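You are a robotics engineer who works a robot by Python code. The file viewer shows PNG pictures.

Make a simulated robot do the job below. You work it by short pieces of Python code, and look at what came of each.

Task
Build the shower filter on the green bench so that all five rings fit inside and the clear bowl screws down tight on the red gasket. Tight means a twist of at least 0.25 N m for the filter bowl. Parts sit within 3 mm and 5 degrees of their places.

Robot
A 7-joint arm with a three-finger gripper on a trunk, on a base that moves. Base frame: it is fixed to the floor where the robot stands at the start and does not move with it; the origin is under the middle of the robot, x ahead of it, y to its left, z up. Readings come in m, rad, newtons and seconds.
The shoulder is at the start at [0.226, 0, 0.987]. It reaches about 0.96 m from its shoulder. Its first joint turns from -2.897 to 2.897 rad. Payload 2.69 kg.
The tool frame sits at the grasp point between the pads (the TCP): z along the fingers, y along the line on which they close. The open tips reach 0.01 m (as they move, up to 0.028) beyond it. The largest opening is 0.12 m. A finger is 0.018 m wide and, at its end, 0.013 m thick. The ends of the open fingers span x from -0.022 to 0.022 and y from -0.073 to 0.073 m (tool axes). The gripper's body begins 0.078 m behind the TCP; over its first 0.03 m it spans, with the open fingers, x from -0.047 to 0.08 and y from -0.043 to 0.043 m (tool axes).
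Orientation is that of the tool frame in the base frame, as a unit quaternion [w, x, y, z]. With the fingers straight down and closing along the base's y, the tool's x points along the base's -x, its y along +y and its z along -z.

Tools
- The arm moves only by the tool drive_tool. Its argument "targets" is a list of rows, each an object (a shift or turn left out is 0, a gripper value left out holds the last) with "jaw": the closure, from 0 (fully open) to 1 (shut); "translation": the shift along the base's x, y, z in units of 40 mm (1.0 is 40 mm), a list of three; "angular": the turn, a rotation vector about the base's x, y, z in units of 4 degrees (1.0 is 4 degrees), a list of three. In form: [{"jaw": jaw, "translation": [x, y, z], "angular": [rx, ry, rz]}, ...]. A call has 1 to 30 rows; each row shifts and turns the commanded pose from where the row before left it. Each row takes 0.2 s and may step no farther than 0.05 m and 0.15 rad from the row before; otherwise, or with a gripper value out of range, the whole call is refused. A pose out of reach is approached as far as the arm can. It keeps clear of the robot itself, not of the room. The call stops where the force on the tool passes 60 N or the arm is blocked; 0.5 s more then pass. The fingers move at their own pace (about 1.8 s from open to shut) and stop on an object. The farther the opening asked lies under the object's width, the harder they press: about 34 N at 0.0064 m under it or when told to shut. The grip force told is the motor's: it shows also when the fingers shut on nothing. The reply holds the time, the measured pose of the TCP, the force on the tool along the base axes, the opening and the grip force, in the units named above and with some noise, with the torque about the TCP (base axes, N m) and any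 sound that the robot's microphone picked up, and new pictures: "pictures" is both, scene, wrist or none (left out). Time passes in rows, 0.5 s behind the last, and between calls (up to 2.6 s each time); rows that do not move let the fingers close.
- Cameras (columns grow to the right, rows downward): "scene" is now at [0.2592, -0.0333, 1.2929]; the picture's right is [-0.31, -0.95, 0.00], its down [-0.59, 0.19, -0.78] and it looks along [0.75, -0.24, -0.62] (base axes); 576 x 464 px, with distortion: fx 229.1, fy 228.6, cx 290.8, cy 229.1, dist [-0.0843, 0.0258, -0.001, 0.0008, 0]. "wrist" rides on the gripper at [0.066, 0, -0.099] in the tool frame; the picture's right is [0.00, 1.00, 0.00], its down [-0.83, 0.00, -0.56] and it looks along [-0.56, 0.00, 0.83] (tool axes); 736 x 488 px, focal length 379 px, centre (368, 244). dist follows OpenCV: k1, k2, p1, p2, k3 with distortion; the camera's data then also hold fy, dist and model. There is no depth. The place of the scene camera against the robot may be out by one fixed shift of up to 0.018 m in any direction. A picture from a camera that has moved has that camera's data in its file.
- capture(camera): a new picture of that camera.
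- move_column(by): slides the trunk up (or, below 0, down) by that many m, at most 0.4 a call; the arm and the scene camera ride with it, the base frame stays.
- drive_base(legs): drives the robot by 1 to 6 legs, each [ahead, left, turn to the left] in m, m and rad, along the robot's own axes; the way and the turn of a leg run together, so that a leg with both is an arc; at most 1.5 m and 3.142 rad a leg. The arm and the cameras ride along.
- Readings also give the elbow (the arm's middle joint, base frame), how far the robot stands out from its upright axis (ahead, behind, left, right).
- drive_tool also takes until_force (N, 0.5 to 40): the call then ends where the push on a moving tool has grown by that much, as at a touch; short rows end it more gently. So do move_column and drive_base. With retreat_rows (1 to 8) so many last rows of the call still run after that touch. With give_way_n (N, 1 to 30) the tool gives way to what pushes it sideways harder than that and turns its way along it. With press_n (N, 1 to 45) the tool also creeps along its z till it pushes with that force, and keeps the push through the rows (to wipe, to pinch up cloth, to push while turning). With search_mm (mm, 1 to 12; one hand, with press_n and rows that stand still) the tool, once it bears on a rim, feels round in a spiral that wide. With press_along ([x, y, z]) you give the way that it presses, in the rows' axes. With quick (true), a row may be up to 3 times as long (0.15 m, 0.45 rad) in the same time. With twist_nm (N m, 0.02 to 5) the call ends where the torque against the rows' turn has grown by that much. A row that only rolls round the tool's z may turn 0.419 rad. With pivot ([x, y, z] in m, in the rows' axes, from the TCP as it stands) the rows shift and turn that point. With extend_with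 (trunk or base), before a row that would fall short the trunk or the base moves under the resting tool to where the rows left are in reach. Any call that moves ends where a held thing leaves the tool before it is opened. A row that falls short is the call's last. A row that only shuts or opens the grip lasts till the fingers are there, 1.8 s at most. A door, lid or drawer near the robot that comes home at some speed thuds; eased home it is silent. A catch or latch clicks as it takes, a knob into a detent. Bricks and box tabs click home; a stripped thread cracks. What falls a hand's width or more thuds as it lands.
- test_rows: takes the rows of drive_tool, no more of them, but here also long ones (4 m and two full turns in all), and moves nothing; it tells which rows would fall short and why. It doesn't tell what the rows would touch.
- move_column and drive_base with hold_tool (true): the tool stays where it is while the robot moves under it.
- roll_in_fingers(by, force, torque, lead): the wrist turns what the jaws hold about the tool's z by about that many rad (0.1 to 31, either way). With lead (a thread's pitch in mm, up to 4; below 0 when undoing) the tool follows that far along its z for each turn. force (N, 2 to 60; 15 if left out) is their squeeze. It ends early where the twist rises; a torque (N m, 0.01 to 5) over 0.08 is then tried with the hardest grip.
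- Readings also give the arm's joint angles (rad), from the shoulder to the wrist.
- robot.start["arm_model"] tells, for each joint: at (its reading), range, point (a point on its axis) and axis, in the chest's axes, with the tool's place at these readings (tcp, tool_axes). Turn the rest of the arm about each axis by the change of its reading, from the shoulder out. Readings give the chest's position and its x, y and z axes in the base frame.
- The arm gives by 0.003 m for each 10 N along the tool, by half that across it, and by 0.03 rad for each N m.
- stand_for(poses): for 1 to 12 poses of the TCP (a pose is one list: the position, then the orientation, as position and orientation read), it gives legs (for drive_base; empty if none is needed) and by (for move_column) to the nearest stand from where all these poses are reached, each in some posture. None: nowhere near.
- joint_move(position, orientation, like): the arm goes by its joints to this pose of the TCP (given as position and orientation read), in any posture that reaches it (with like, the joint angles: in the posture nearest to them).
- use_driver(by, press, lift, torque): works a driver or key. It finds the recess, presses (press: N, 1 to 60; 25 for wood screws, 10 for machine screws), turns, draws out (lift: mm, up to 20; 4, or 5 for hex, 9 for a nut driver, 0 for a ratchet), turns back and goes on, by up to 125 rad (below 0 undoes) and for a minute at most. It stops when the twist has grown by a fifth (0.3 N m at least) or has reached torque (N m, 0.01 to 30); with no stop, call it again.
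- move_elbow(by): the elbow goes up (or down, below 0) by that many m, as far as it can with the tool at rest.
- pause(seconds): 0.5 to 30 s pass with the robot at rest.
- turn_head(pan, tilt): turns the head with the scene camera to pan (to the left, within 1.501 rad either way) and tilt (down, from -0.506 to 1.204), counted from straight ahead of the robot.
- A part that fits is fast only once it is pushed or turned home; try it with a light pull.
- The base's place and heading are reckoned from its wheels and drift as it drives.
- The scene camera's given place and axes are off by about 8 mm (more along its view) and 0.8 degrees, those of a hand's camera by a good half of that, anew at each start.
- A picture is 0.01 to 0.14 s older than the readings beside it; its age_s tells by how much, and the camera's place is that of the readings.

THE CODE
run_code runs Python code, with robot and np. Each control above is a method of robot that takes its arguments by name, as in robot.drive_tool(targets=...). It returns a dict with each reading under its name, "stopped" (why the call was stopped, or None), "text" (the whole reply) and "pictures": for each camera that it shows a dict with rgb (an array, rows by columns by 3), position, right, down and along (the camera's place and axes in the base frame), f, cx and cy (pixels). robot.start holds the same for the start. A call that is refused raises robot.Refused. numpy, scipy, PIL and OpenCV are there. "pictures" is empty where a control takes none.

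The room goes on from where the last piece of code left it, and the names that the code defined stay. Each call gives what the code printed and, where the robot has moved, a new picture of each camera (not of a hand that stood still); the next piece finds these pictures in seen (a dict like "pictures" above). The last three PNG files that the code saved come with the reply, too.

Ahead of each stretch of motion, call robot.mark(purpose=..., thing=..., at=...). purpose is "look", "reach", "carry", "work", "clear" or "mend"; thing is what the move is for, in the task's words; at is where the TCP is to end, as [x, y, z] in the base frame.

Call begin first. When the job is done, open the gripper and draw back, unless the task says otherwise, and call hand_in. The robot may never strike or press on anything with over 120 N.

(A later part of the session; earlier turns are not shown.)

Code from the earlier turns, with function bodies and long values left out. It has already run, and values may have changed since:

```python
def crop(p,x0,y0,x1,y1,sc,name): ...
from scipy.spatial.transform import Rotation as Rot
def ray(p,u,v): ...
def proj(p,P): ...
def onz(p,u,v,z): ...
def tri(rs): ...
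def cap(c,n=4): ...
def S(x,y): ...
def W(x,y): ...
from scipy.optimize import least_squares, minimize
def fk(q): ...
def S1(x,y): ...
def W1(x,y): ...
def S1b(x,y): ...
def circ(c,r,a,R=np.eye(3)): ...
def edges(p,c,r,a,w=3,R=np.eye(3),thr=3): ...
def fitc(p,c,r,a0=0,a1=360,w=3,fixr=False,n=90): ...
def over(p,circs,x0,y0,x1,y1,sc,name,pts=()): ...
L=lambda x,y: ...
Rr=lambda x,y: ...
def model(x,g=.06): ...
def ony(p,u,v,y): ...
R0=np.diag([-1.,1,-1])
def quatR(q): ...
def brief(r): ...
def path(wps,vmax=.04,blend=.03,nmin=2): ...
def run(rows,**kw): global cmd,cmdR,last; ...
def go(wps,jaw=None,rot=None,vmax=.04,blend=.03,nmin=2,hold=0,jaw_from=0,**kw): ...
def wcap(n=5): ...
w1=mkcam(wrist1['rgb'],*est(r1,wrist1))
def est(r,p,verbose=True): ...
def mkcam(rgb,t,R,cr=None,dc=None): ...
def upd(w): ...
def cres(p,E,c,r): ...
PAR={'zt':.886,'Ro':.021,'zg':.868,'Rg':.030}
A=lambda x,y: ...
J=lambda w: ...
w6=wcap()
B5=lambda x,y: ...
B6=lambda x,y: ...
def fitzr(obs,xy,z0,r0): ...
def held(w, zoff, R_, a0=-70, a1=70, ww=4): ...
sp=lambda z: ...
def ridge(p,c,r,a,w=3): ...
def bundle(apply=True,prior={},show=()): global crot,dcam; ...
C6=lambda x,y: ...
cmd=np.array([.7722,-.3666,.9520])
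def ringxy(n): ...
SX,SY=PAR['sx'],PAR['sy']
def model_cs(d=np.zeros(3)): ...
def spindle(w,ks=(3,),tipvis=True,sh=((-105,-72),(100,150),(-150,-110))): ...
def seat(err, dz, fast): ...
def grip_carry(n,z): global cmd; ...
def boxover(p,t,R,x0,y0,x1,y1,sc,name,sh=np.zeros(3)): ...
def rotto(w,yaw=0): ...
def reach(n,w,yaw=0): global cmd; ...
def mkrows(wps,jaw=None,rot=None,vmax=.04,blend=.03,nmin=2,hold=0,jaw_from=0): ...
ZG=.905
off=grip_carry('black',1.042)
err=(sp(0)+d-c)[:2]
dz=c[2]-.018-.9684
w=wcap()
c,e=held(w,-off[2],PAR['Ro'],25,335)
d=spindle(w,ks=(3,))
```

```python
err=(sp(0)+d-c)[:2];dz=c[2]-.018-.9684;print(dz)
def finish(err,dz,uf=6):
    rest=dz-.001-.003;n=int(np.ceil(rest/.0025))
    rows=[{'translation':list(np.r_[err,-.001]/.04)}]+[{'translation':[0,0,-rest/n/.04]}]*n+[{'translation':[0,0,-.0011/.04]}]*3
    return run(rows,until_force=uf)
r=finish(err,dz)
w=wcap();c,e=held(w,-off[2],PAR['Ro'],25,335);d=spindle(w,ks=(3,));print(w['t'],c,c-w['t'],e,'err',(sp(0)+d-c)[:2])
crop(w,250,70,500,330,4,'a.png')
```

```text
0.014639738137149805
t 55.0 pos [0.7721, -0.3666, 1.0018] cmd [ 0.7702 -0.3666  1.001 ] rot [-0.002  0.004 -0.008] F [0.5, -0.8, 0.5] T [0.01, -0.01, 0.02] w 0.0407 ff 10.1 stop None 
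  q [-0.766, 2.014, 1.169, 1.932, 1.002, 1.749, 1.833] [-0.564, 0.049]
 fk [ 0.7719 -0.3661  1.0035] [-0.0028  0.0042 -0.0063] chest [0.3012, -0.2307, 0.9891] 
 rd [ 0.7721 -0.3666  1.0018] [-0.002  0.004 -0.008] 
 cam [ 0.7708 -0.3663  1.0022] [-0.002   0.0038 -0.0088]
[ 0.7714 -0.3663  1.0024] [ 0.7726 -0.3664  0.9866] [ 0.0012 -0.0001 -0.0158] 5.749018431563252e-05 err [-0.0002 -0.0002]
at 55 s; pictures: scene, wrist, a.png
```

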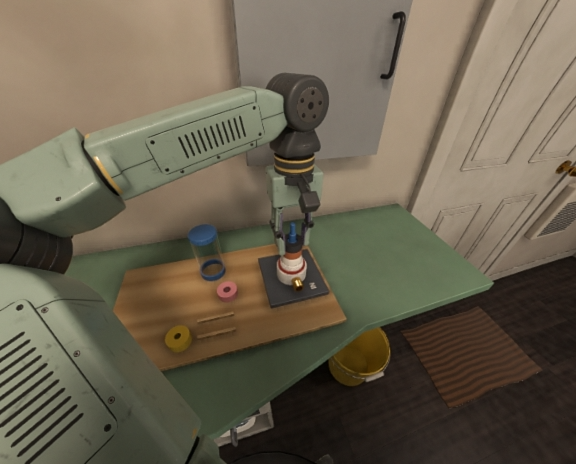

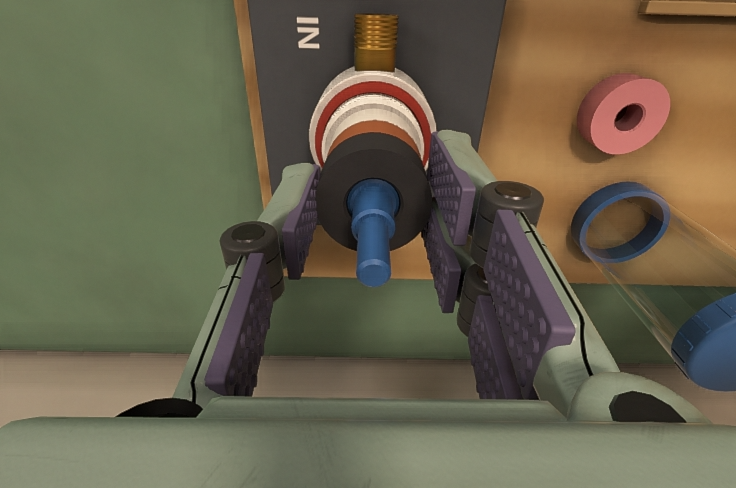

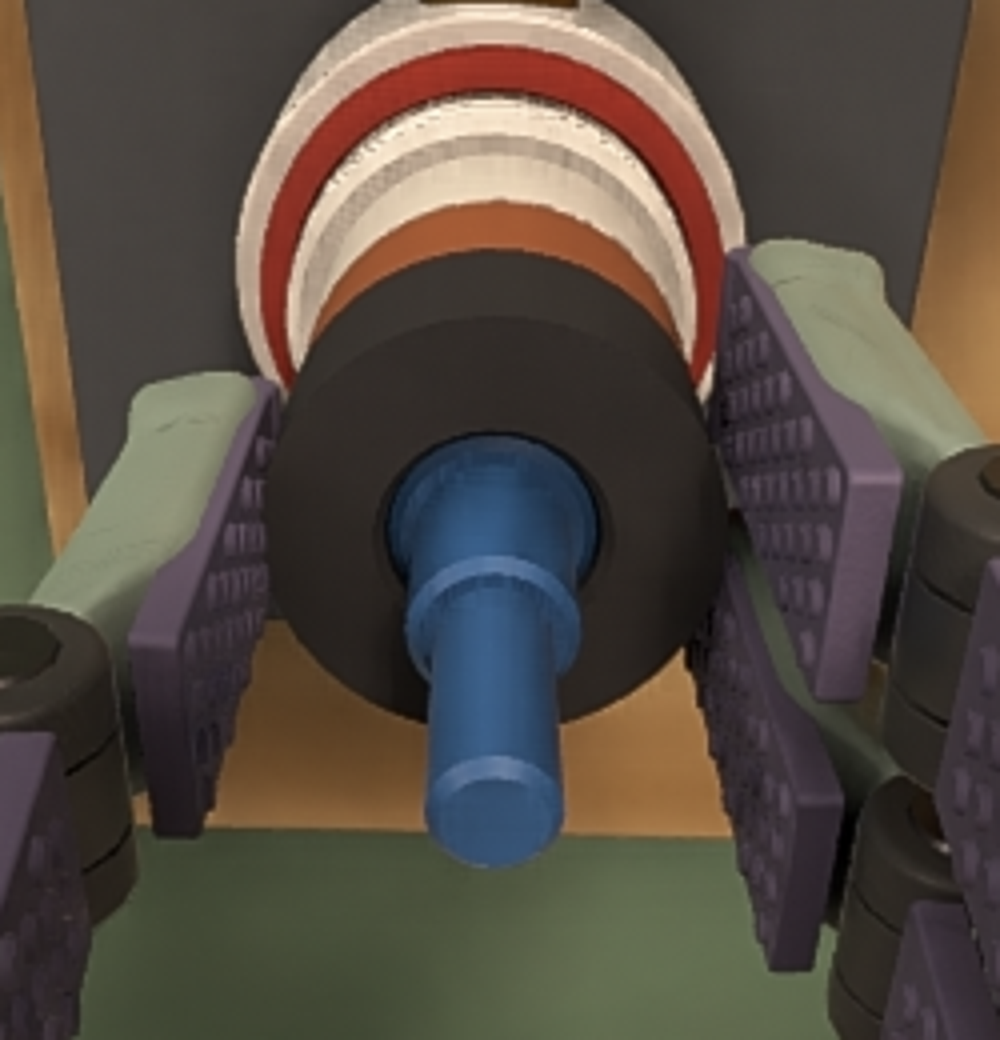

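```python
robot.mark(purpose='clear',thing='black ring',at=list(cmd))
r=run([{'jaw':J(.054)}])
w=wcap();c,e=held(w,.016,PAR['Ro'],25,335);print(w['t'],c,e);cmd=w['t'].copy()
ZG=.907
off=reach('pink',w,np.radians(20))
```

```text
t 55.8 pos [0.7721, -0.3665, 1.0018] cmd [ 0.7702 -0.3666  1.001 ] rot [-0.004  0.004 -0.008] F [-0.1, -0.3, 0.0] T [-0.01, 0.0, -0.02] w 0.0545 ff 0.1 stop None 
  q [-0.766, 2.014, 1.169, 1.932, 1.002, 1.749, 1.833] [-0.564, 0.049]
 fk [ 0.7719 -0.3661  1.0035] [-0.0028  0.0042 -0.0063] chest [0.3011, -0.2307, 0.9891] 
 rd [ 0.7721 -0.3665  1.0018] [-0.004  0.004 -0.008] 
 cam [ 0.7708 -0.3662  1.0021] [-0.0022  0.0038 -0.0088]
[ 0.7714 -0.3663  1.0024] [ 0.7724 -0.3665  0.9865] 3.521666807070403e-05
t 58.6 pos [0.7669, -0.2209, 0.9053] cmd [ 0.7667 -0.2212  0.907 ] rot [0.     0.     0.3517] F [0.5, 1.0, -0.2] T [-0.03, -0.02, -0.01] w 0.0545 ff 0.0 stop None 
  q [-1.176, 1.817, 1.244, 2.178, 1.182, 1.686, 1.717] [-0.564, 0.049]
 fk [ 0.7668 -0.2212  0.9061] [-0.0011 -0.0017  0.3548] chest [0.3015, -0.2298, 0.9875] 
 rd [ 0.7669 -0.2209  0.9053] [0.     0.     0.3517] 
 cam [ 0.7667 -0.2222  0.9074] [-0.0012 -0.0035  0.3515]
ring from TCP [ 0.0006  0.0009 -0.0182] 2.4585026107236743e-05
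at 59 s; pictures: scene, wrist
```

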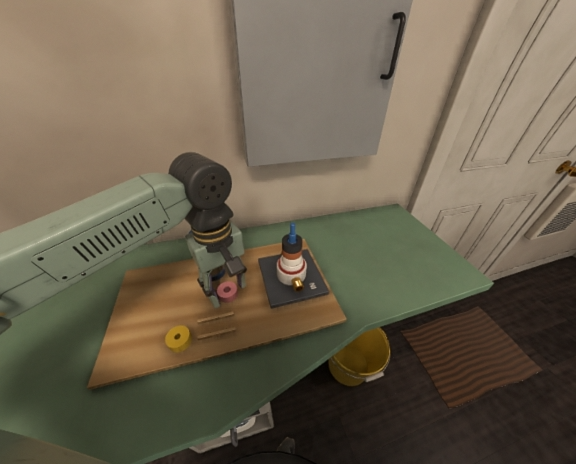

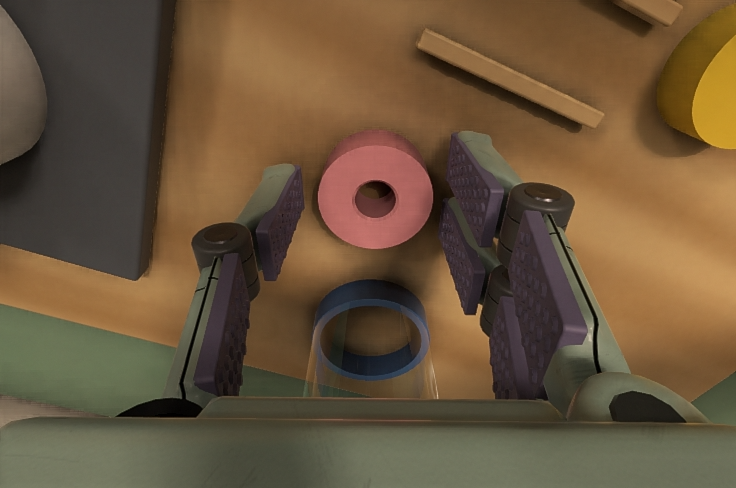

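```python
wRef=w
TX,TY=SX-.0006,SY+.0002
off=grip_carry('pink',1.069)
w=wcap();c,e=held(w,-off[2],PAR['Ro'],-130,130);print(w['t'],c,c-w['t'],e,'err by pose',(sp(0)-c)[:2])
# reference circles of the stack, tied to the tip in the last seated view
def stackref(w,d,ztop):
    out=[]
    for z,R_,rs in[(.916,.0297,[(100,260)]),(ztop-.018,.021,[(140,220)])]:
        a=np.radians(np.concatenate([np.linspace(*q,40) for q in rs]))
        E=edges(w,sp(z)+d,R_,a,2.5)
        x=least_squares(lambda x:cres(w,E,np.r_[x[:2],z],R_),sp(z)[:2],x_scale=1e-3,loss='soft_l1',f_scale=.2).x
        out.append((np.r_[x,z]-d*[1,1,0],R_,a))
    return out
def stackloc(w,ref):
    for c0,R_,a in ref:
        E=edges(w,c0,R_,a,2.5)
        res=least_squares(lambda x:cres(w,E,c0+np.r_[x,0],R_),[0,0],x_scale=1e-3,loss='soft_l1',f_scale=.2);print('  z',c0[2].round(3),'shift',res.x,len(E),np.median(abs(res.fun)).round(2))
dR=spindle(wRef);ref=stackref(wRef,dR,.9866);print(dR,[x[0] for x in ref]);stackloc(w,ref)
over(w,[x[:2] for x in ref]+[(c,PAR['Ro']),(sp(PAR['ztip']),PAR['Rtip'])],280,40,470,280,5,'a.png')
```

```text
t 59.9 pos [0.7666, -0.2225, 0.9072] cmd [ 0.7667 -0.2212  0.907 ] rot [ 0.     -0.002   0.3517] F [0.8, -0.7, 0.9] T [-0.03, 0.01, 0.04] w 0.0406 ff 9.8 stop None 
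  q [-1.175, 1.819, 1.243, 2.178, 1.18, 1.688, 1.717] [-0.564, 0.049]
 fk [ 0.7663 -0.2213  0.9066] [ 0.0013 -0.0011  0.3533] chest [0.3014, -0.2298, 0.9874] 
 rd [ 0.7666 -0.2225  0.9072] [ 0.     -0.002   0.3517] 
 cam [ 0.7652 -0.2226  0.909 ] [ 0.0002 -0.0029  0.3493]
in hand [ 0.0009  0.0003 -0.0192] 3.485607423293034e-05
t 62.3 pos [0.7721, -0.3657, 1.0669] cmd [ 0.7719 -0.3664  1.069 ] rot [ 0.     0.    -0.004] F [0.7, 0.9, 1.1] T [-0.02, 0.01, 0.02] w 0.0406 ff 9.4 stop None 
  q [-0.747, 2.101, 1.094, 1.791, 0.925, 1.852, 1.874] [-0.564, 0.049]
 fk [ 0.772  -0.3657  1.0683] [ 0.0022 -0.0012 -0.0061] chest [0.3017, -0.2307, 0.9879] 
 rd [ 0.7721 -0.3657  1.0669] [ 0.     0.    -0.004] 
 cam [ 0.7728 -0.3669  1.0677] [ 0.0008 -0.0028 -0.0057]
[ 0.7724 -0.3663  1.0676] [ 0.7733 -0.3663  1.0485] [ 0.0009  0.     -0.0191] 5.427263153387138e-05 err by pose [-0.0008 -0.0003]
[-0.0003 -0.0003  0.0013] [array([ 0.773 , -0.3664,  0.916 ]), array([ 0.7726, -0.3662,  0.9686])]
  z 0.916 shift [ 0.0001 -0.0008] 40 0.15
  z 0.969 shift [-0.0001 -0.0006] 35 0.06
at 62 s; pictures: scene, wrist, a.png
```

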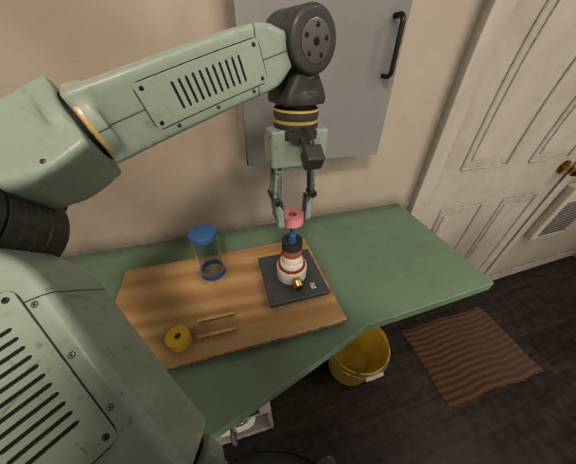

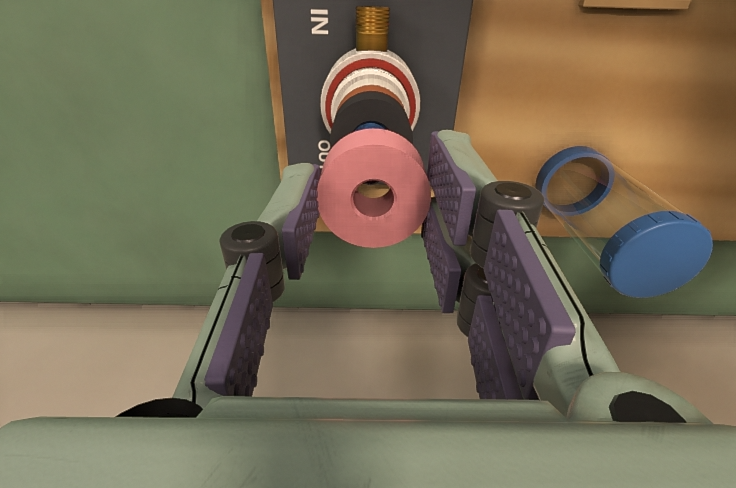

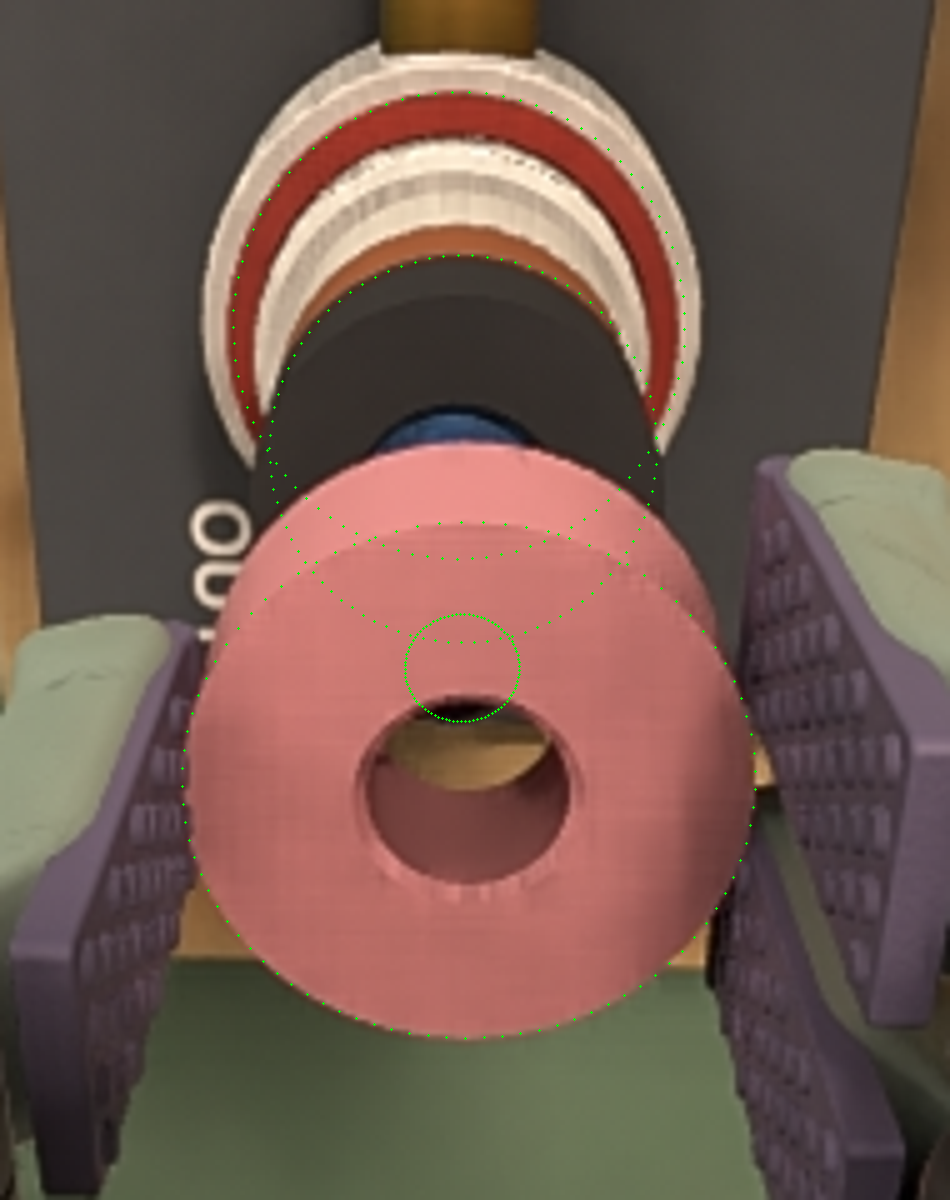

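```python
robot.mark(purpose='carry',thing='pink ring',at=[float(SX),float(SY),1.024])
err=np.array([-.0011,-.0011])
r=go([cmd+np.r_[err,-.008],cmd+np.r_[err,-.025]],vmax=.005,blend=.003,until_force=6)
w=wcap();c,e=held(w,-off[2],PAR['Ro'],-150,150);d=spindle(w,ks=());err=(sp(0)+d-c)[:2];print(w['t'],c,c-w['t'],e,'d',d,'err',err);stackloc(w,ref)
over(w,model_cs(d)+[(c,PAR['Ro'])],280,60,470,300,5,'a.png')
```

```text
t 64.1 pos [0.772, -0.3676, 1.0412] cmd [ 0.7708 -0.3675  1.044 ] rot [ 0.    -0.002 -0.004] F [-0.2, -0.4, -0.4] T [-0.05, 0.01, 0.0] w 0.0406 ff 9.8 stop None 
  q [-0.754, 2.066, 1.121, 1.85, 0.953, 1.81, 1.854] [-0.564, 0.049]
 fk [ 0.7719 -0.3667  1.0421] [ 0.      0.0008 -0.0047] chest [0.3015, -0.2308, 0.9879] 
 rd [ 0.772  -0.3676  1.0412] [ 0.    -0.002 -0.004] 
 cam [ 0.7711 -0.3667  1.0415] [-0.0009 -0.0033 -0.006 ]
[ 0.7715 -0.3669  1.0416] [ 0.7725 -0.3669  1.0223] [ 0.001  -0.     -0.0192] 6.328473407282709e-05 d [0.0004 0.0002 0.0001] err [0.0003 0.0005]
  z 0.916 shift [-0.0006  0.0001] 40 0.14
  z 0.969 shift [-0.0007  0.0001] 40 0.06
at 64 s; pictures: scene, wrist, a.png
```

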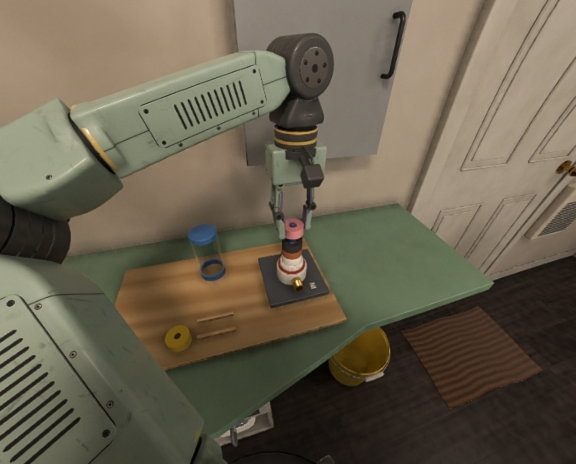

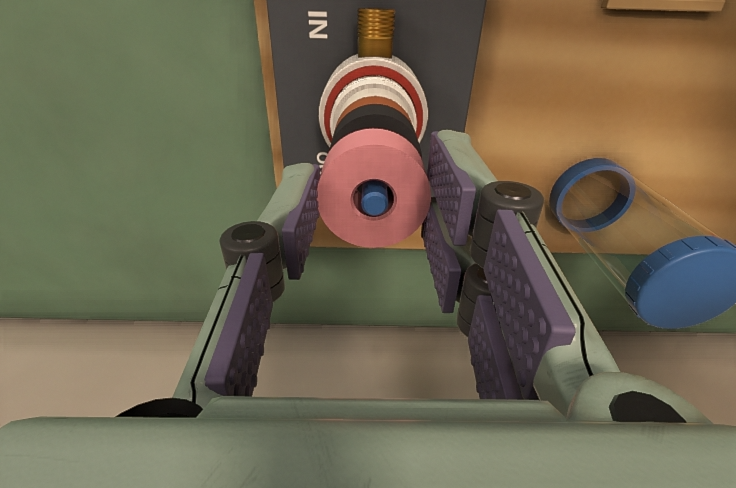

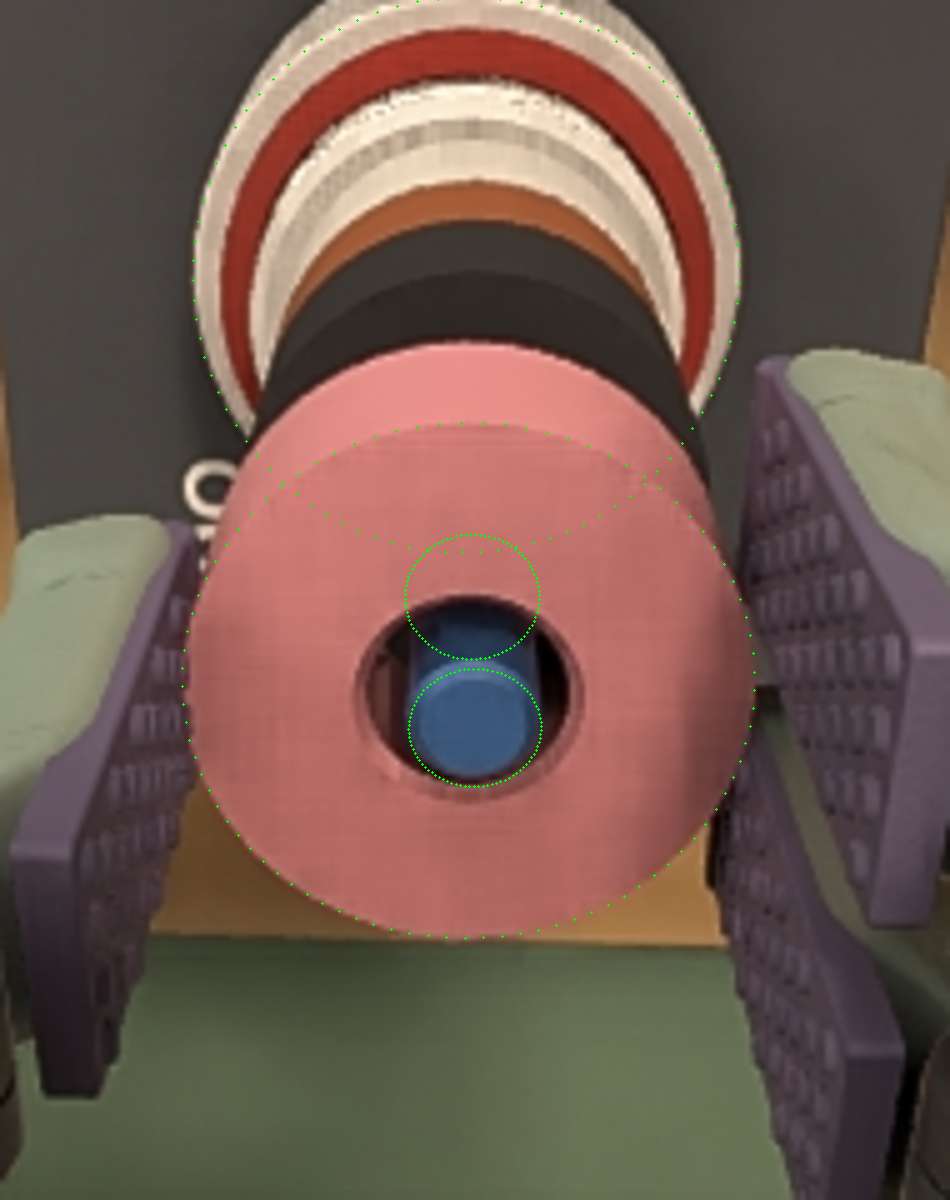

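```python
dz=c[2]-.018-.9865+.0005;print(dz)
r=finish(np.array([-.0002,.0002]),dz)
w=wcap();c,e=held(w,-off[2],PAR['Ro'],25,335);d=spindle(w,ks=());print(w['t'],c,c-w['t'],e,'err',(sp(0)+d-c)[:2])
crop(w,250,70,500,330,4,'a.png')
```

```text
0.01834387754856176
t 66.4 pos [0.7722, -0.3657, 1.0231] cmd [ 0.7706 -0.3673  1.0254] rot [-0.002 -0.002 -0.004] F [0.1, -0.2, -0.2] T [0.01, 0.0, -0.01] w 0.0406 ff 9.2 stop None 
  q [-0.761, 2.042, 1.14, 1.888, 0.976, 1.782, 1.843] [-0.564, 0.049]
 fk [ 0.7725 -0.3662  1.0246] [-0.0023 -0.0002 -0.0031] chest [0.3016, -0.2308, 0.9879] 
 rd [ 0.7722 -0.3657  1.0231] [-0.002 -0.002 -0.004] 
 cam [ 0.772  -0.3663  1.025 ] [ 0.0006 -0.003  -0.0054]
[ 0.7722 -0.3661  1.0244] [ 0.7732 -0.3662  1.0051] [ 0.001  -0.     -0.0193] 4.916394064717958e-05 err [-0.0005 -0.0001]
at 66 s; pictures: scene, wrist, a.png
```

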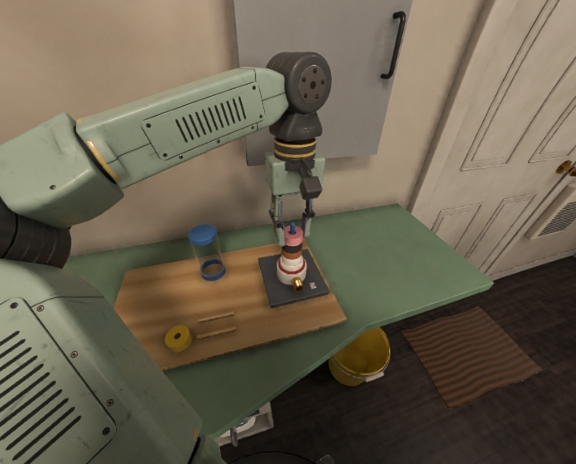

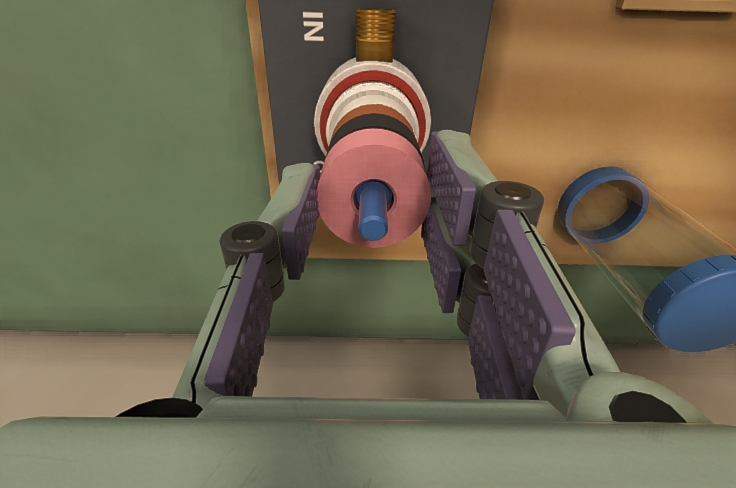

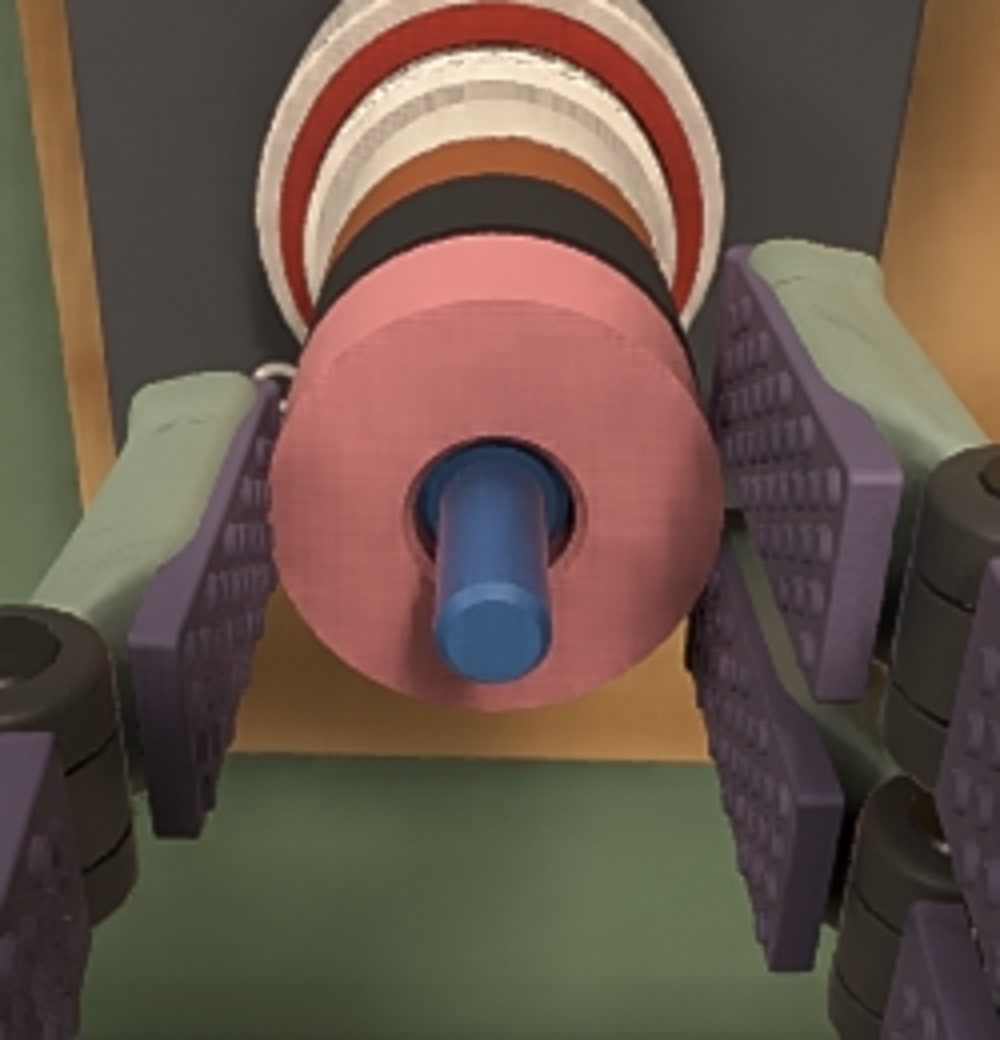

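```python
robot.mark(purpose='clear',thing='pink ring',at=list(cmd))
r=run([{'jaw':J(.054)}])
w=wcap();c,e=held(w,.0195,PAR['Ro'],25,335);print(w['t'],c,e);cmd=w['t'].copy();wRef=w
for z in(.874,.876,.878,.88):print(z,[onz(w1['b'],*W1(*u),z) for u in[(431,168),(437,209),(470,386),(474,416)]],onz(w6['b'],637,6,z))
print([onz(w1['b'],*W1(*u),.8702) for u in[(444,163),(451,203),(481,374),(486,404)]])
crop(w1,180,50,260,150,10,'a.png')
```

```text
t 67.2 pos [0.7722, -0.3656, 1.0231] cmd [ 0.7706 -0.3673  1.0254] rot [-0.002 -0.002 -0.004] F [0.1, -0.4, 0.3] T [-0.02, 0.02, -0.02] w 0.0545 ff 0.0 stop None 
  q [-0.761, 2.042, 1.14, 1.888, 0.976, 1.782, 1.843] [-0.564, 0.049]
 fk [ 0.7725 -0.3662  1.0246] [-0.0023 -0.0002 -0.0031] chest [0.3015, -0.2308, 0.9879] 
 rd [ 0.7722 -0.3656  1.0231] [-0.002 -0.002 -0.004] 
 cam [ 0.772  -0.3663  1.025 ] [ 0.0005 -0.003  -0.0052]
[ 0.7722 -0.3661  1.0244] [ 0.7733 -0.3662  1.0042] 4.6735679210856834e-05
0.874 [array([ 0.6782, -0.1571,  0.874 ]), array([ 0.6844, -0.1575,  0.874 ]), array([ 0.7134, -0.158 ,  0.874 ]), array([ 0.7187, -0.1583,  0.874 ])] [ 0.7171 -0.2225  0.874 ]
0.876 [array([ 0.6779, -0.1563,  0.876 ]), array([ 0.684 , -0.1567,  0.876 ]), array([ 0.7128, -0.1572,  0.876 ]), array([ 0.7181, -0.1576,  0.876 ])] [ 0.717  -0.2237  0.876 ]
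0.878 [array([ 0.6776, -0.1556,  0.878 ]), array([ 0.6837, -0.1559,  0.878 ]), array([ 0.7122, -0.1564,  0.878 ]), array([ 0.7174, -0.1568,  0.878 ])] [ 0.717  -0.2249  0.878 ]
0.88 [array([ 0.6773, -0.1548,  0.88  ]), array([ 0.6833, -0.1552,  0.88  ]), array([ 0.7116, -0.1557,  0.88  ]), array([ 0.7168, -0.156 ,  0.88  ])] [ 0.7169 -0.2261  0.88  ]
[array([ 0.678 , -0.1562,  0.8702]), array([ 0.6841, -0.1564,  0.8702]), array([ 0.7124, -0.157 ,  0.8702]), array([ 0.7178, -0.1572,  0.8702])]
at 67 s; pictures: scene, wrist, a.png
```

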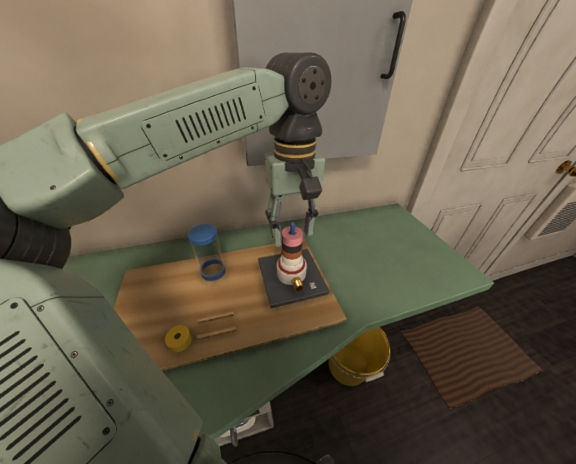

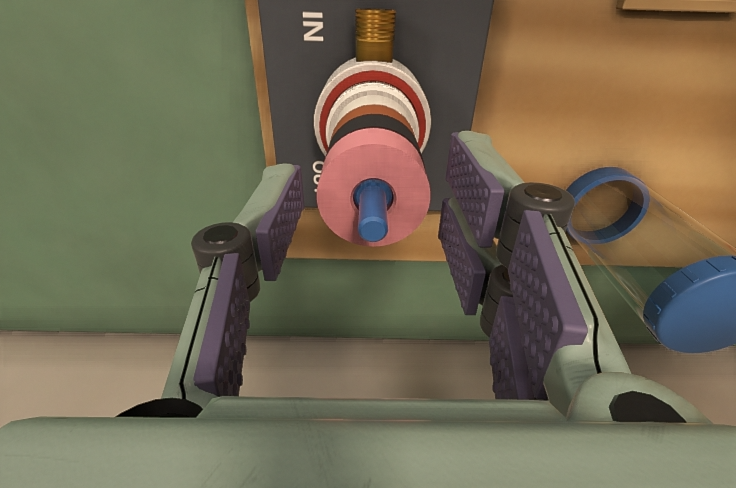

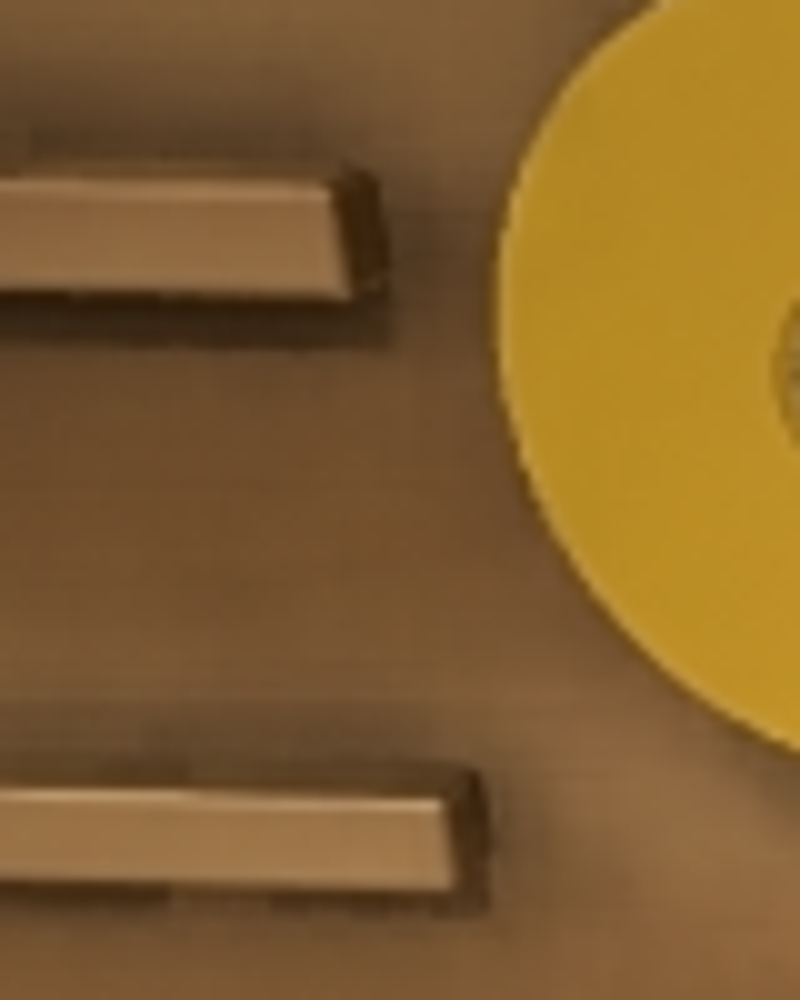

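```python
ZG=.9072
off=reach('yellow',w,0);assert abs(off[0])<.0025 and abs(off[1])<.004 and off[2]>-.022
TX,TY=SX-.0008,SY-.0002
off=grip_carry('yellow',1.070)
w=wcap();c,e=held(w,-off[2],PAR['Ro'],0,360);print(w['t'],c,c-w['t'],e,'err by pose',(sp(0)-c)[:2])
dR=spindle(wRef,ks=());ref=stackref(wRef,dR,1.0046);print(dR,[x[0] for x in ref]);stackloc(w,ref)
over(w,[x[:2] for x in ref]+[(c,PAR['Ro']),(c-[0,0,.018],PAR['Ro']),(sp(PAR['ztip']),PAR['Rtip'])],280,40,470,280,5,'a.png')
```

```text
t 70.4 pos [0.6843, -0.1262, 0.9086] cmd [ 0.6862 -0.1239  0.9072] rot [-0.002  0.    -0.004] F [0.5, 0.7, 1.0] T [-0.06, 0.01, 0.03] w 0.0545 ff 0.0 stop None 
  q [-1.606, 1.798, 1.148, 2.36, 1.108, 1.691, 2.311] [-0.564, 0.049]
 fk [ 0.6847 -0.1252  0.9085] [-0.0019 -0.0005 -0.0053] chest [0.3017, -0.2302, 0.9893] 
 rd [ 0.6843 -0.1262  0.9086] [-0.002  0.    -0.004] 
 cam [ 0.6851 -0.1254  0.9069] [-0.0019 -0.0024 -0.0079]
ring from TCP [ 0.0014  0.0014 -0.0198] 4.938113204226713e-05
t 71.1 pos [0.6851, -0.1257, 0.9083] cmd [ 0.6862 -0.1239  0.9072] rot [-0.002 -0.004 -0.004] F [-0.1, -0.8, 3.4] T [-0.08, -0.02, 0.01] w 0.0409 ff 9.9 stop None 
  q [-1.606, 1.798, 1.147, 2.36, 1.108, 1.691, 2.309] [-0.564, 0.049]
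 fk [ 0.6848 -0.1253  0.9087] [-0.0019 -0.0015 -0.0035] chest [0.3017, -0.2303, 0.9893] 
 rd [ 0.6851 -0.1257  0.9083] [-0.002 -0.004 -0.004] 
 cam [ 0.6847 -0.1253  0.9089] [-0.0001 -0.0049 -0.0037]
in hand [ 0.0015  0.0002 -0.0201] 5.0478531045377445e-05
t 74.1 pos [0.7737, -0.3662, 1.0669] cmd [ 0.7717 -0.3668  1.07  ] rot [ 0.006  0.004 -0.002] F [0.2, 0.6, -1.1] T [0.0, 0.01, 0.0] w 0.0409 ff 9.2 stop None 
  q [-0.74, 2.098, 1.1, 1.785, 0.927, 1.857, 1.873] [-0.564, 0.049]
 fk [ 0.7734 -0.366   1.0669] [ 0.0055  0.0043 -0.0039] chest [0.3023, -0.23, 0.9877] 
 rd [ 0.7737 -0.3662  1.0669] [ 0.006  0.004 -0.002] 
 cam [ 0.7732 -0.3658  1.0676] [ 0.0055  0.0017 -0.0061]
[ 0.7734 -0.3659  1.0672] [ 0.775  -0.3656  1.0468] [ 0.0016  0.0004 -0.0204] 6.161826848931698e-05 err by pose [-0.0025 -0.0011]
[0.0006 0.0002 0.0001] [array([ 0.7724, -0.3664,  0.916 ]), array([ 0.7725, -0.3664,  0.9866])]
  z 0.916 shift [ 0.001  -0.0002] 40 0.12
  z 0.987 shift [ 0.0009 -0.0001] 40 0.04
at 74 s; pictures: scene, wrist, a.png
```

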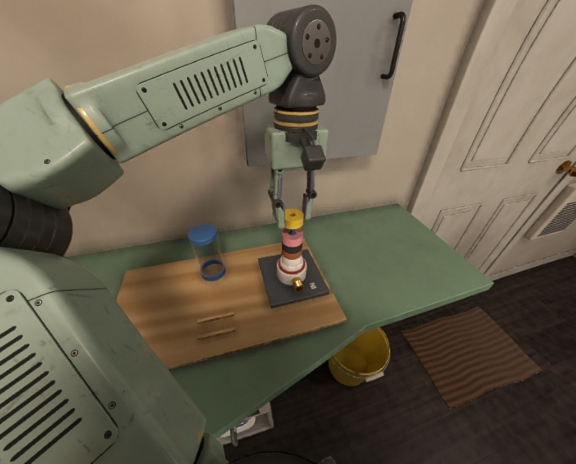

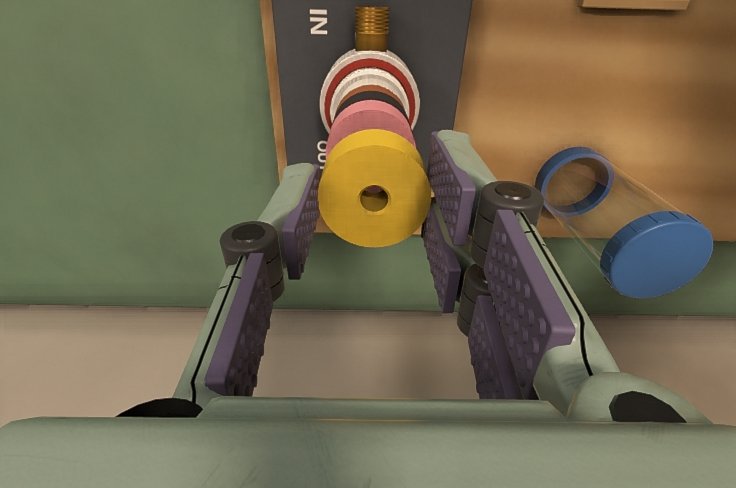

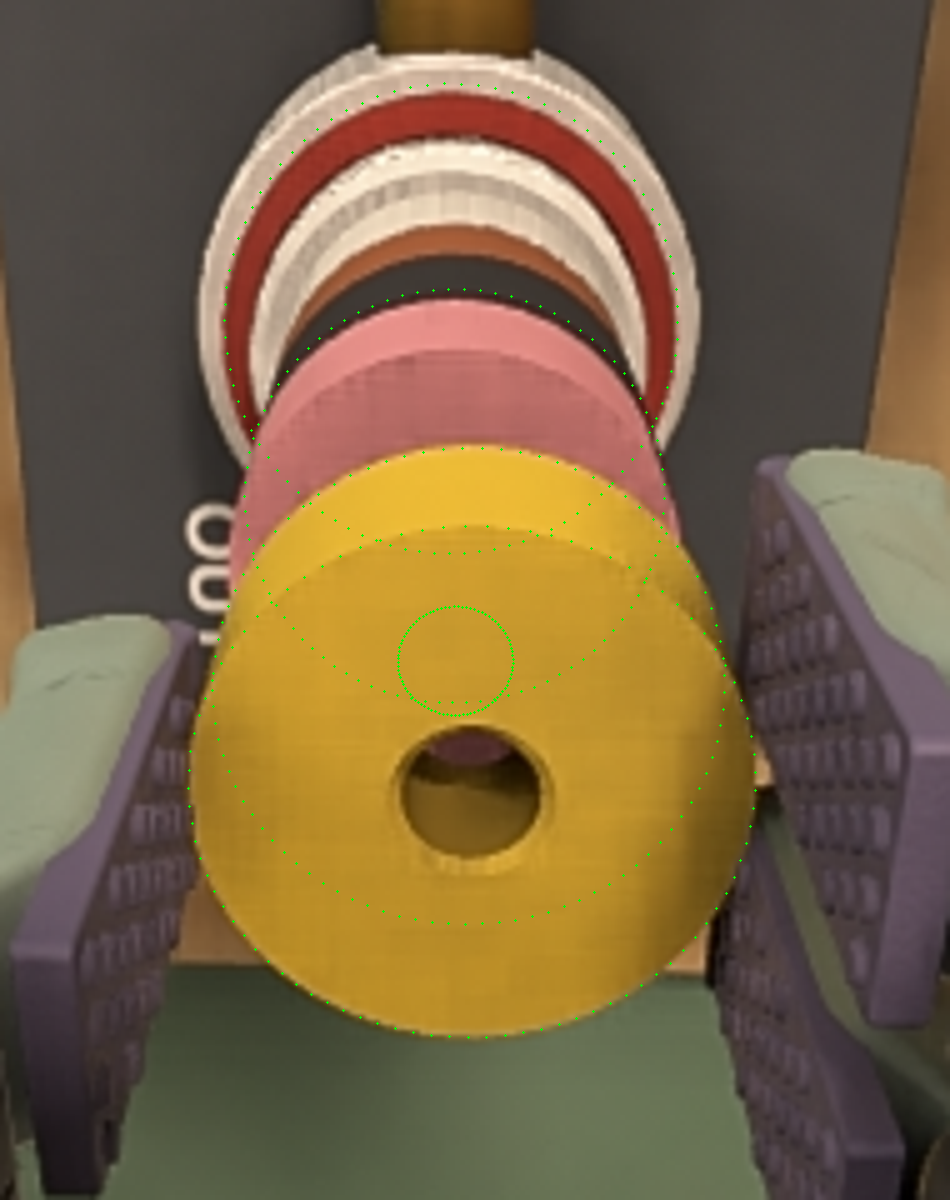

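```python
robot.mark(purpose='carry',thing='yellow ring',at=[float(SX),float(SY),1.043])
rows=[{'translation':list(np.array([-.0011,-.0008,0])/.04)},{'translation':list(np.array([-.0008,-.0005,-.0005])/.04)}]+[{'translation':[0,0,-.0013/.04]}]*5
r=run(rows,until_force=5)
w=wcap();c,e=held(w,-off[2],PAR['Ro'],0,360);print(w['t'],c,c-w['t'],e,'err by pose',(sp(0)-c)[:2]);stackloc(w,ref)
over(w,[x[:2] for x in ref]+[(c,PAR['Ro']),(sp(PAR['ztip']),PAR['Rtip'])],280,40,470,280,5,'a.png')
```

```text
t 75.9 pos [0.7693, -0.3662, 1.0614] cmd [ 0.7698 -0.3681  1.063 ] rot [ 0.006  0.002 -0.006] F [0.9, -0.6, 1.5] T [0.02, -0.03, 0.01] w 0.0409 ff 9.9 stop None 
  q [-0.745, 2.091, 1.1, 1.808, 0.93, 1.845, 1.862] [-0.564, 0.049]
 fk [ 0.7704 -0.3668  1.061 ] [ 0.0048  0.0024 -0.0048] chest [0.3025, -0.23, 0.9876] 
 rd [ 0.7693 -0.3662  1.0614] [ 0.006  0.002 -0.006] 
 cam [ 0.7712 -0.3678  1.0614] [ 0.0039  0.0003 -0.0085]
[ 0.7705 -0.3671  1.0613] [ 0.7721 -0.3668  1.0409] [ 0.0016  0.0004 -0.0203] 6.379142247379434e-05 err by pose [0.0004 0.0001]
  z 0.916 shift [-0.     -0.0002] 40 0.14
  z 0.987 shift [-0.0001 -0.0002] 40 0.05
at 76 s; pictures: scene, wrist, a.png
```

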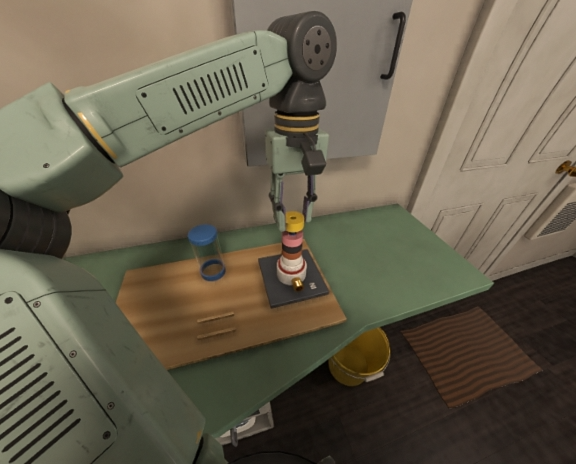

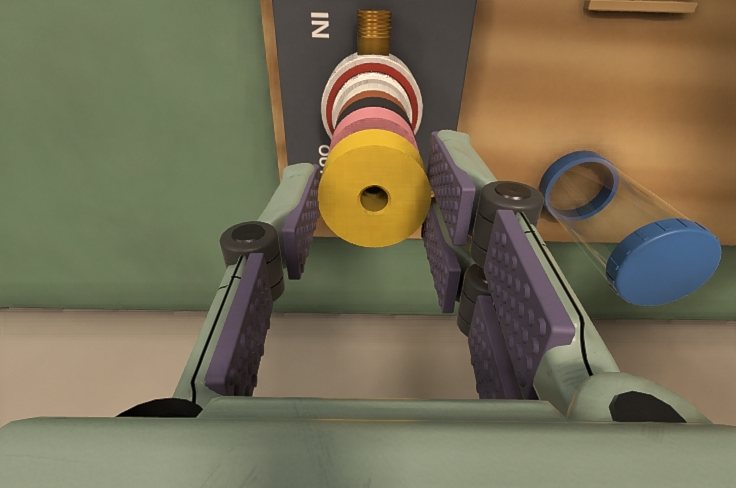

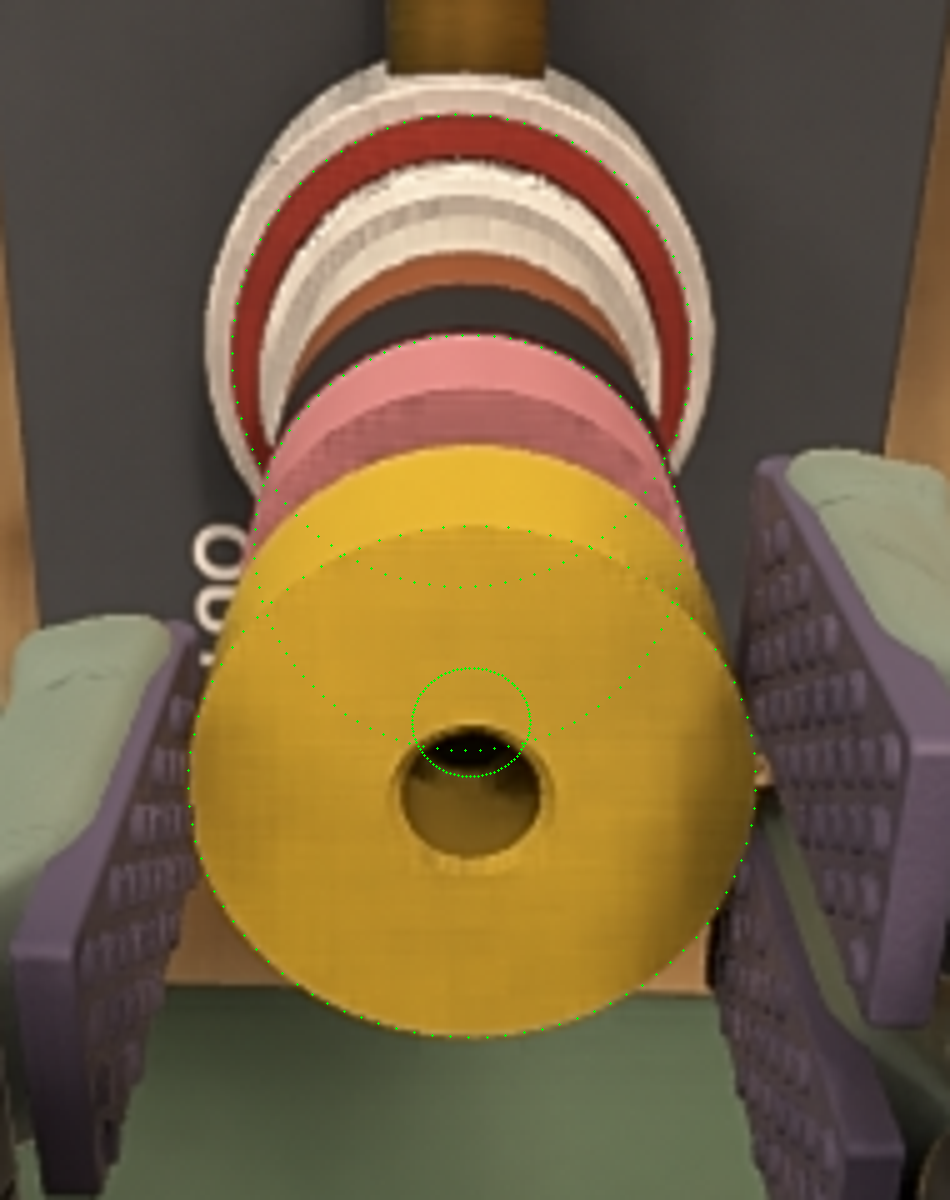

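```python
dz=c[2]-.018-1.0044;print(dz)
r=finish(np.array([.0002,-.0002]),dz)
w=wcap();c,e=held(w,-off[2],PAR['Ro'],0,360);print(w['t'],c,c-w['t'],e)
crop(w,250,40,500,300,4,'a.png')
```

```text
0.01853578942033085
t 78.3 pos [0.7706, -0.3678, 1.0417] cmd [ 0.77   -0.3683  1.0442] rot [ 0.006  0.004 -0.006] F [0.0, -0.5, 0.1] T [-0.04, 0.03, 0.02] w 0.0409 ff 9.5 stop None 
  q [-0.749, 2.066, 1.122, 1.848, 0.953, 1.815, 1.85] [-0.564, 0.049]
 fk [ 0.7715 -0.3672  1.042 ] [ 0.0043  0.0028 -0.0036] chest [0.3024, -0.23, 0.9877] 
 rd [ 0.7706 -0.3678  1.0417] [ 0.006  0.004 -0.006] 
 cam [ 0.7708 -0.3676  1.042 ] [ 0.0049  0.0016 -0.0068]
[ 0.771  -0.3676  1.0419] [ 0.7725 -0.3672  1.0216] [ 0.0015  0.0004 -0.0204] 5.708024691413599e-05
at 78 s; pictures: scene, wrist, a.png
```

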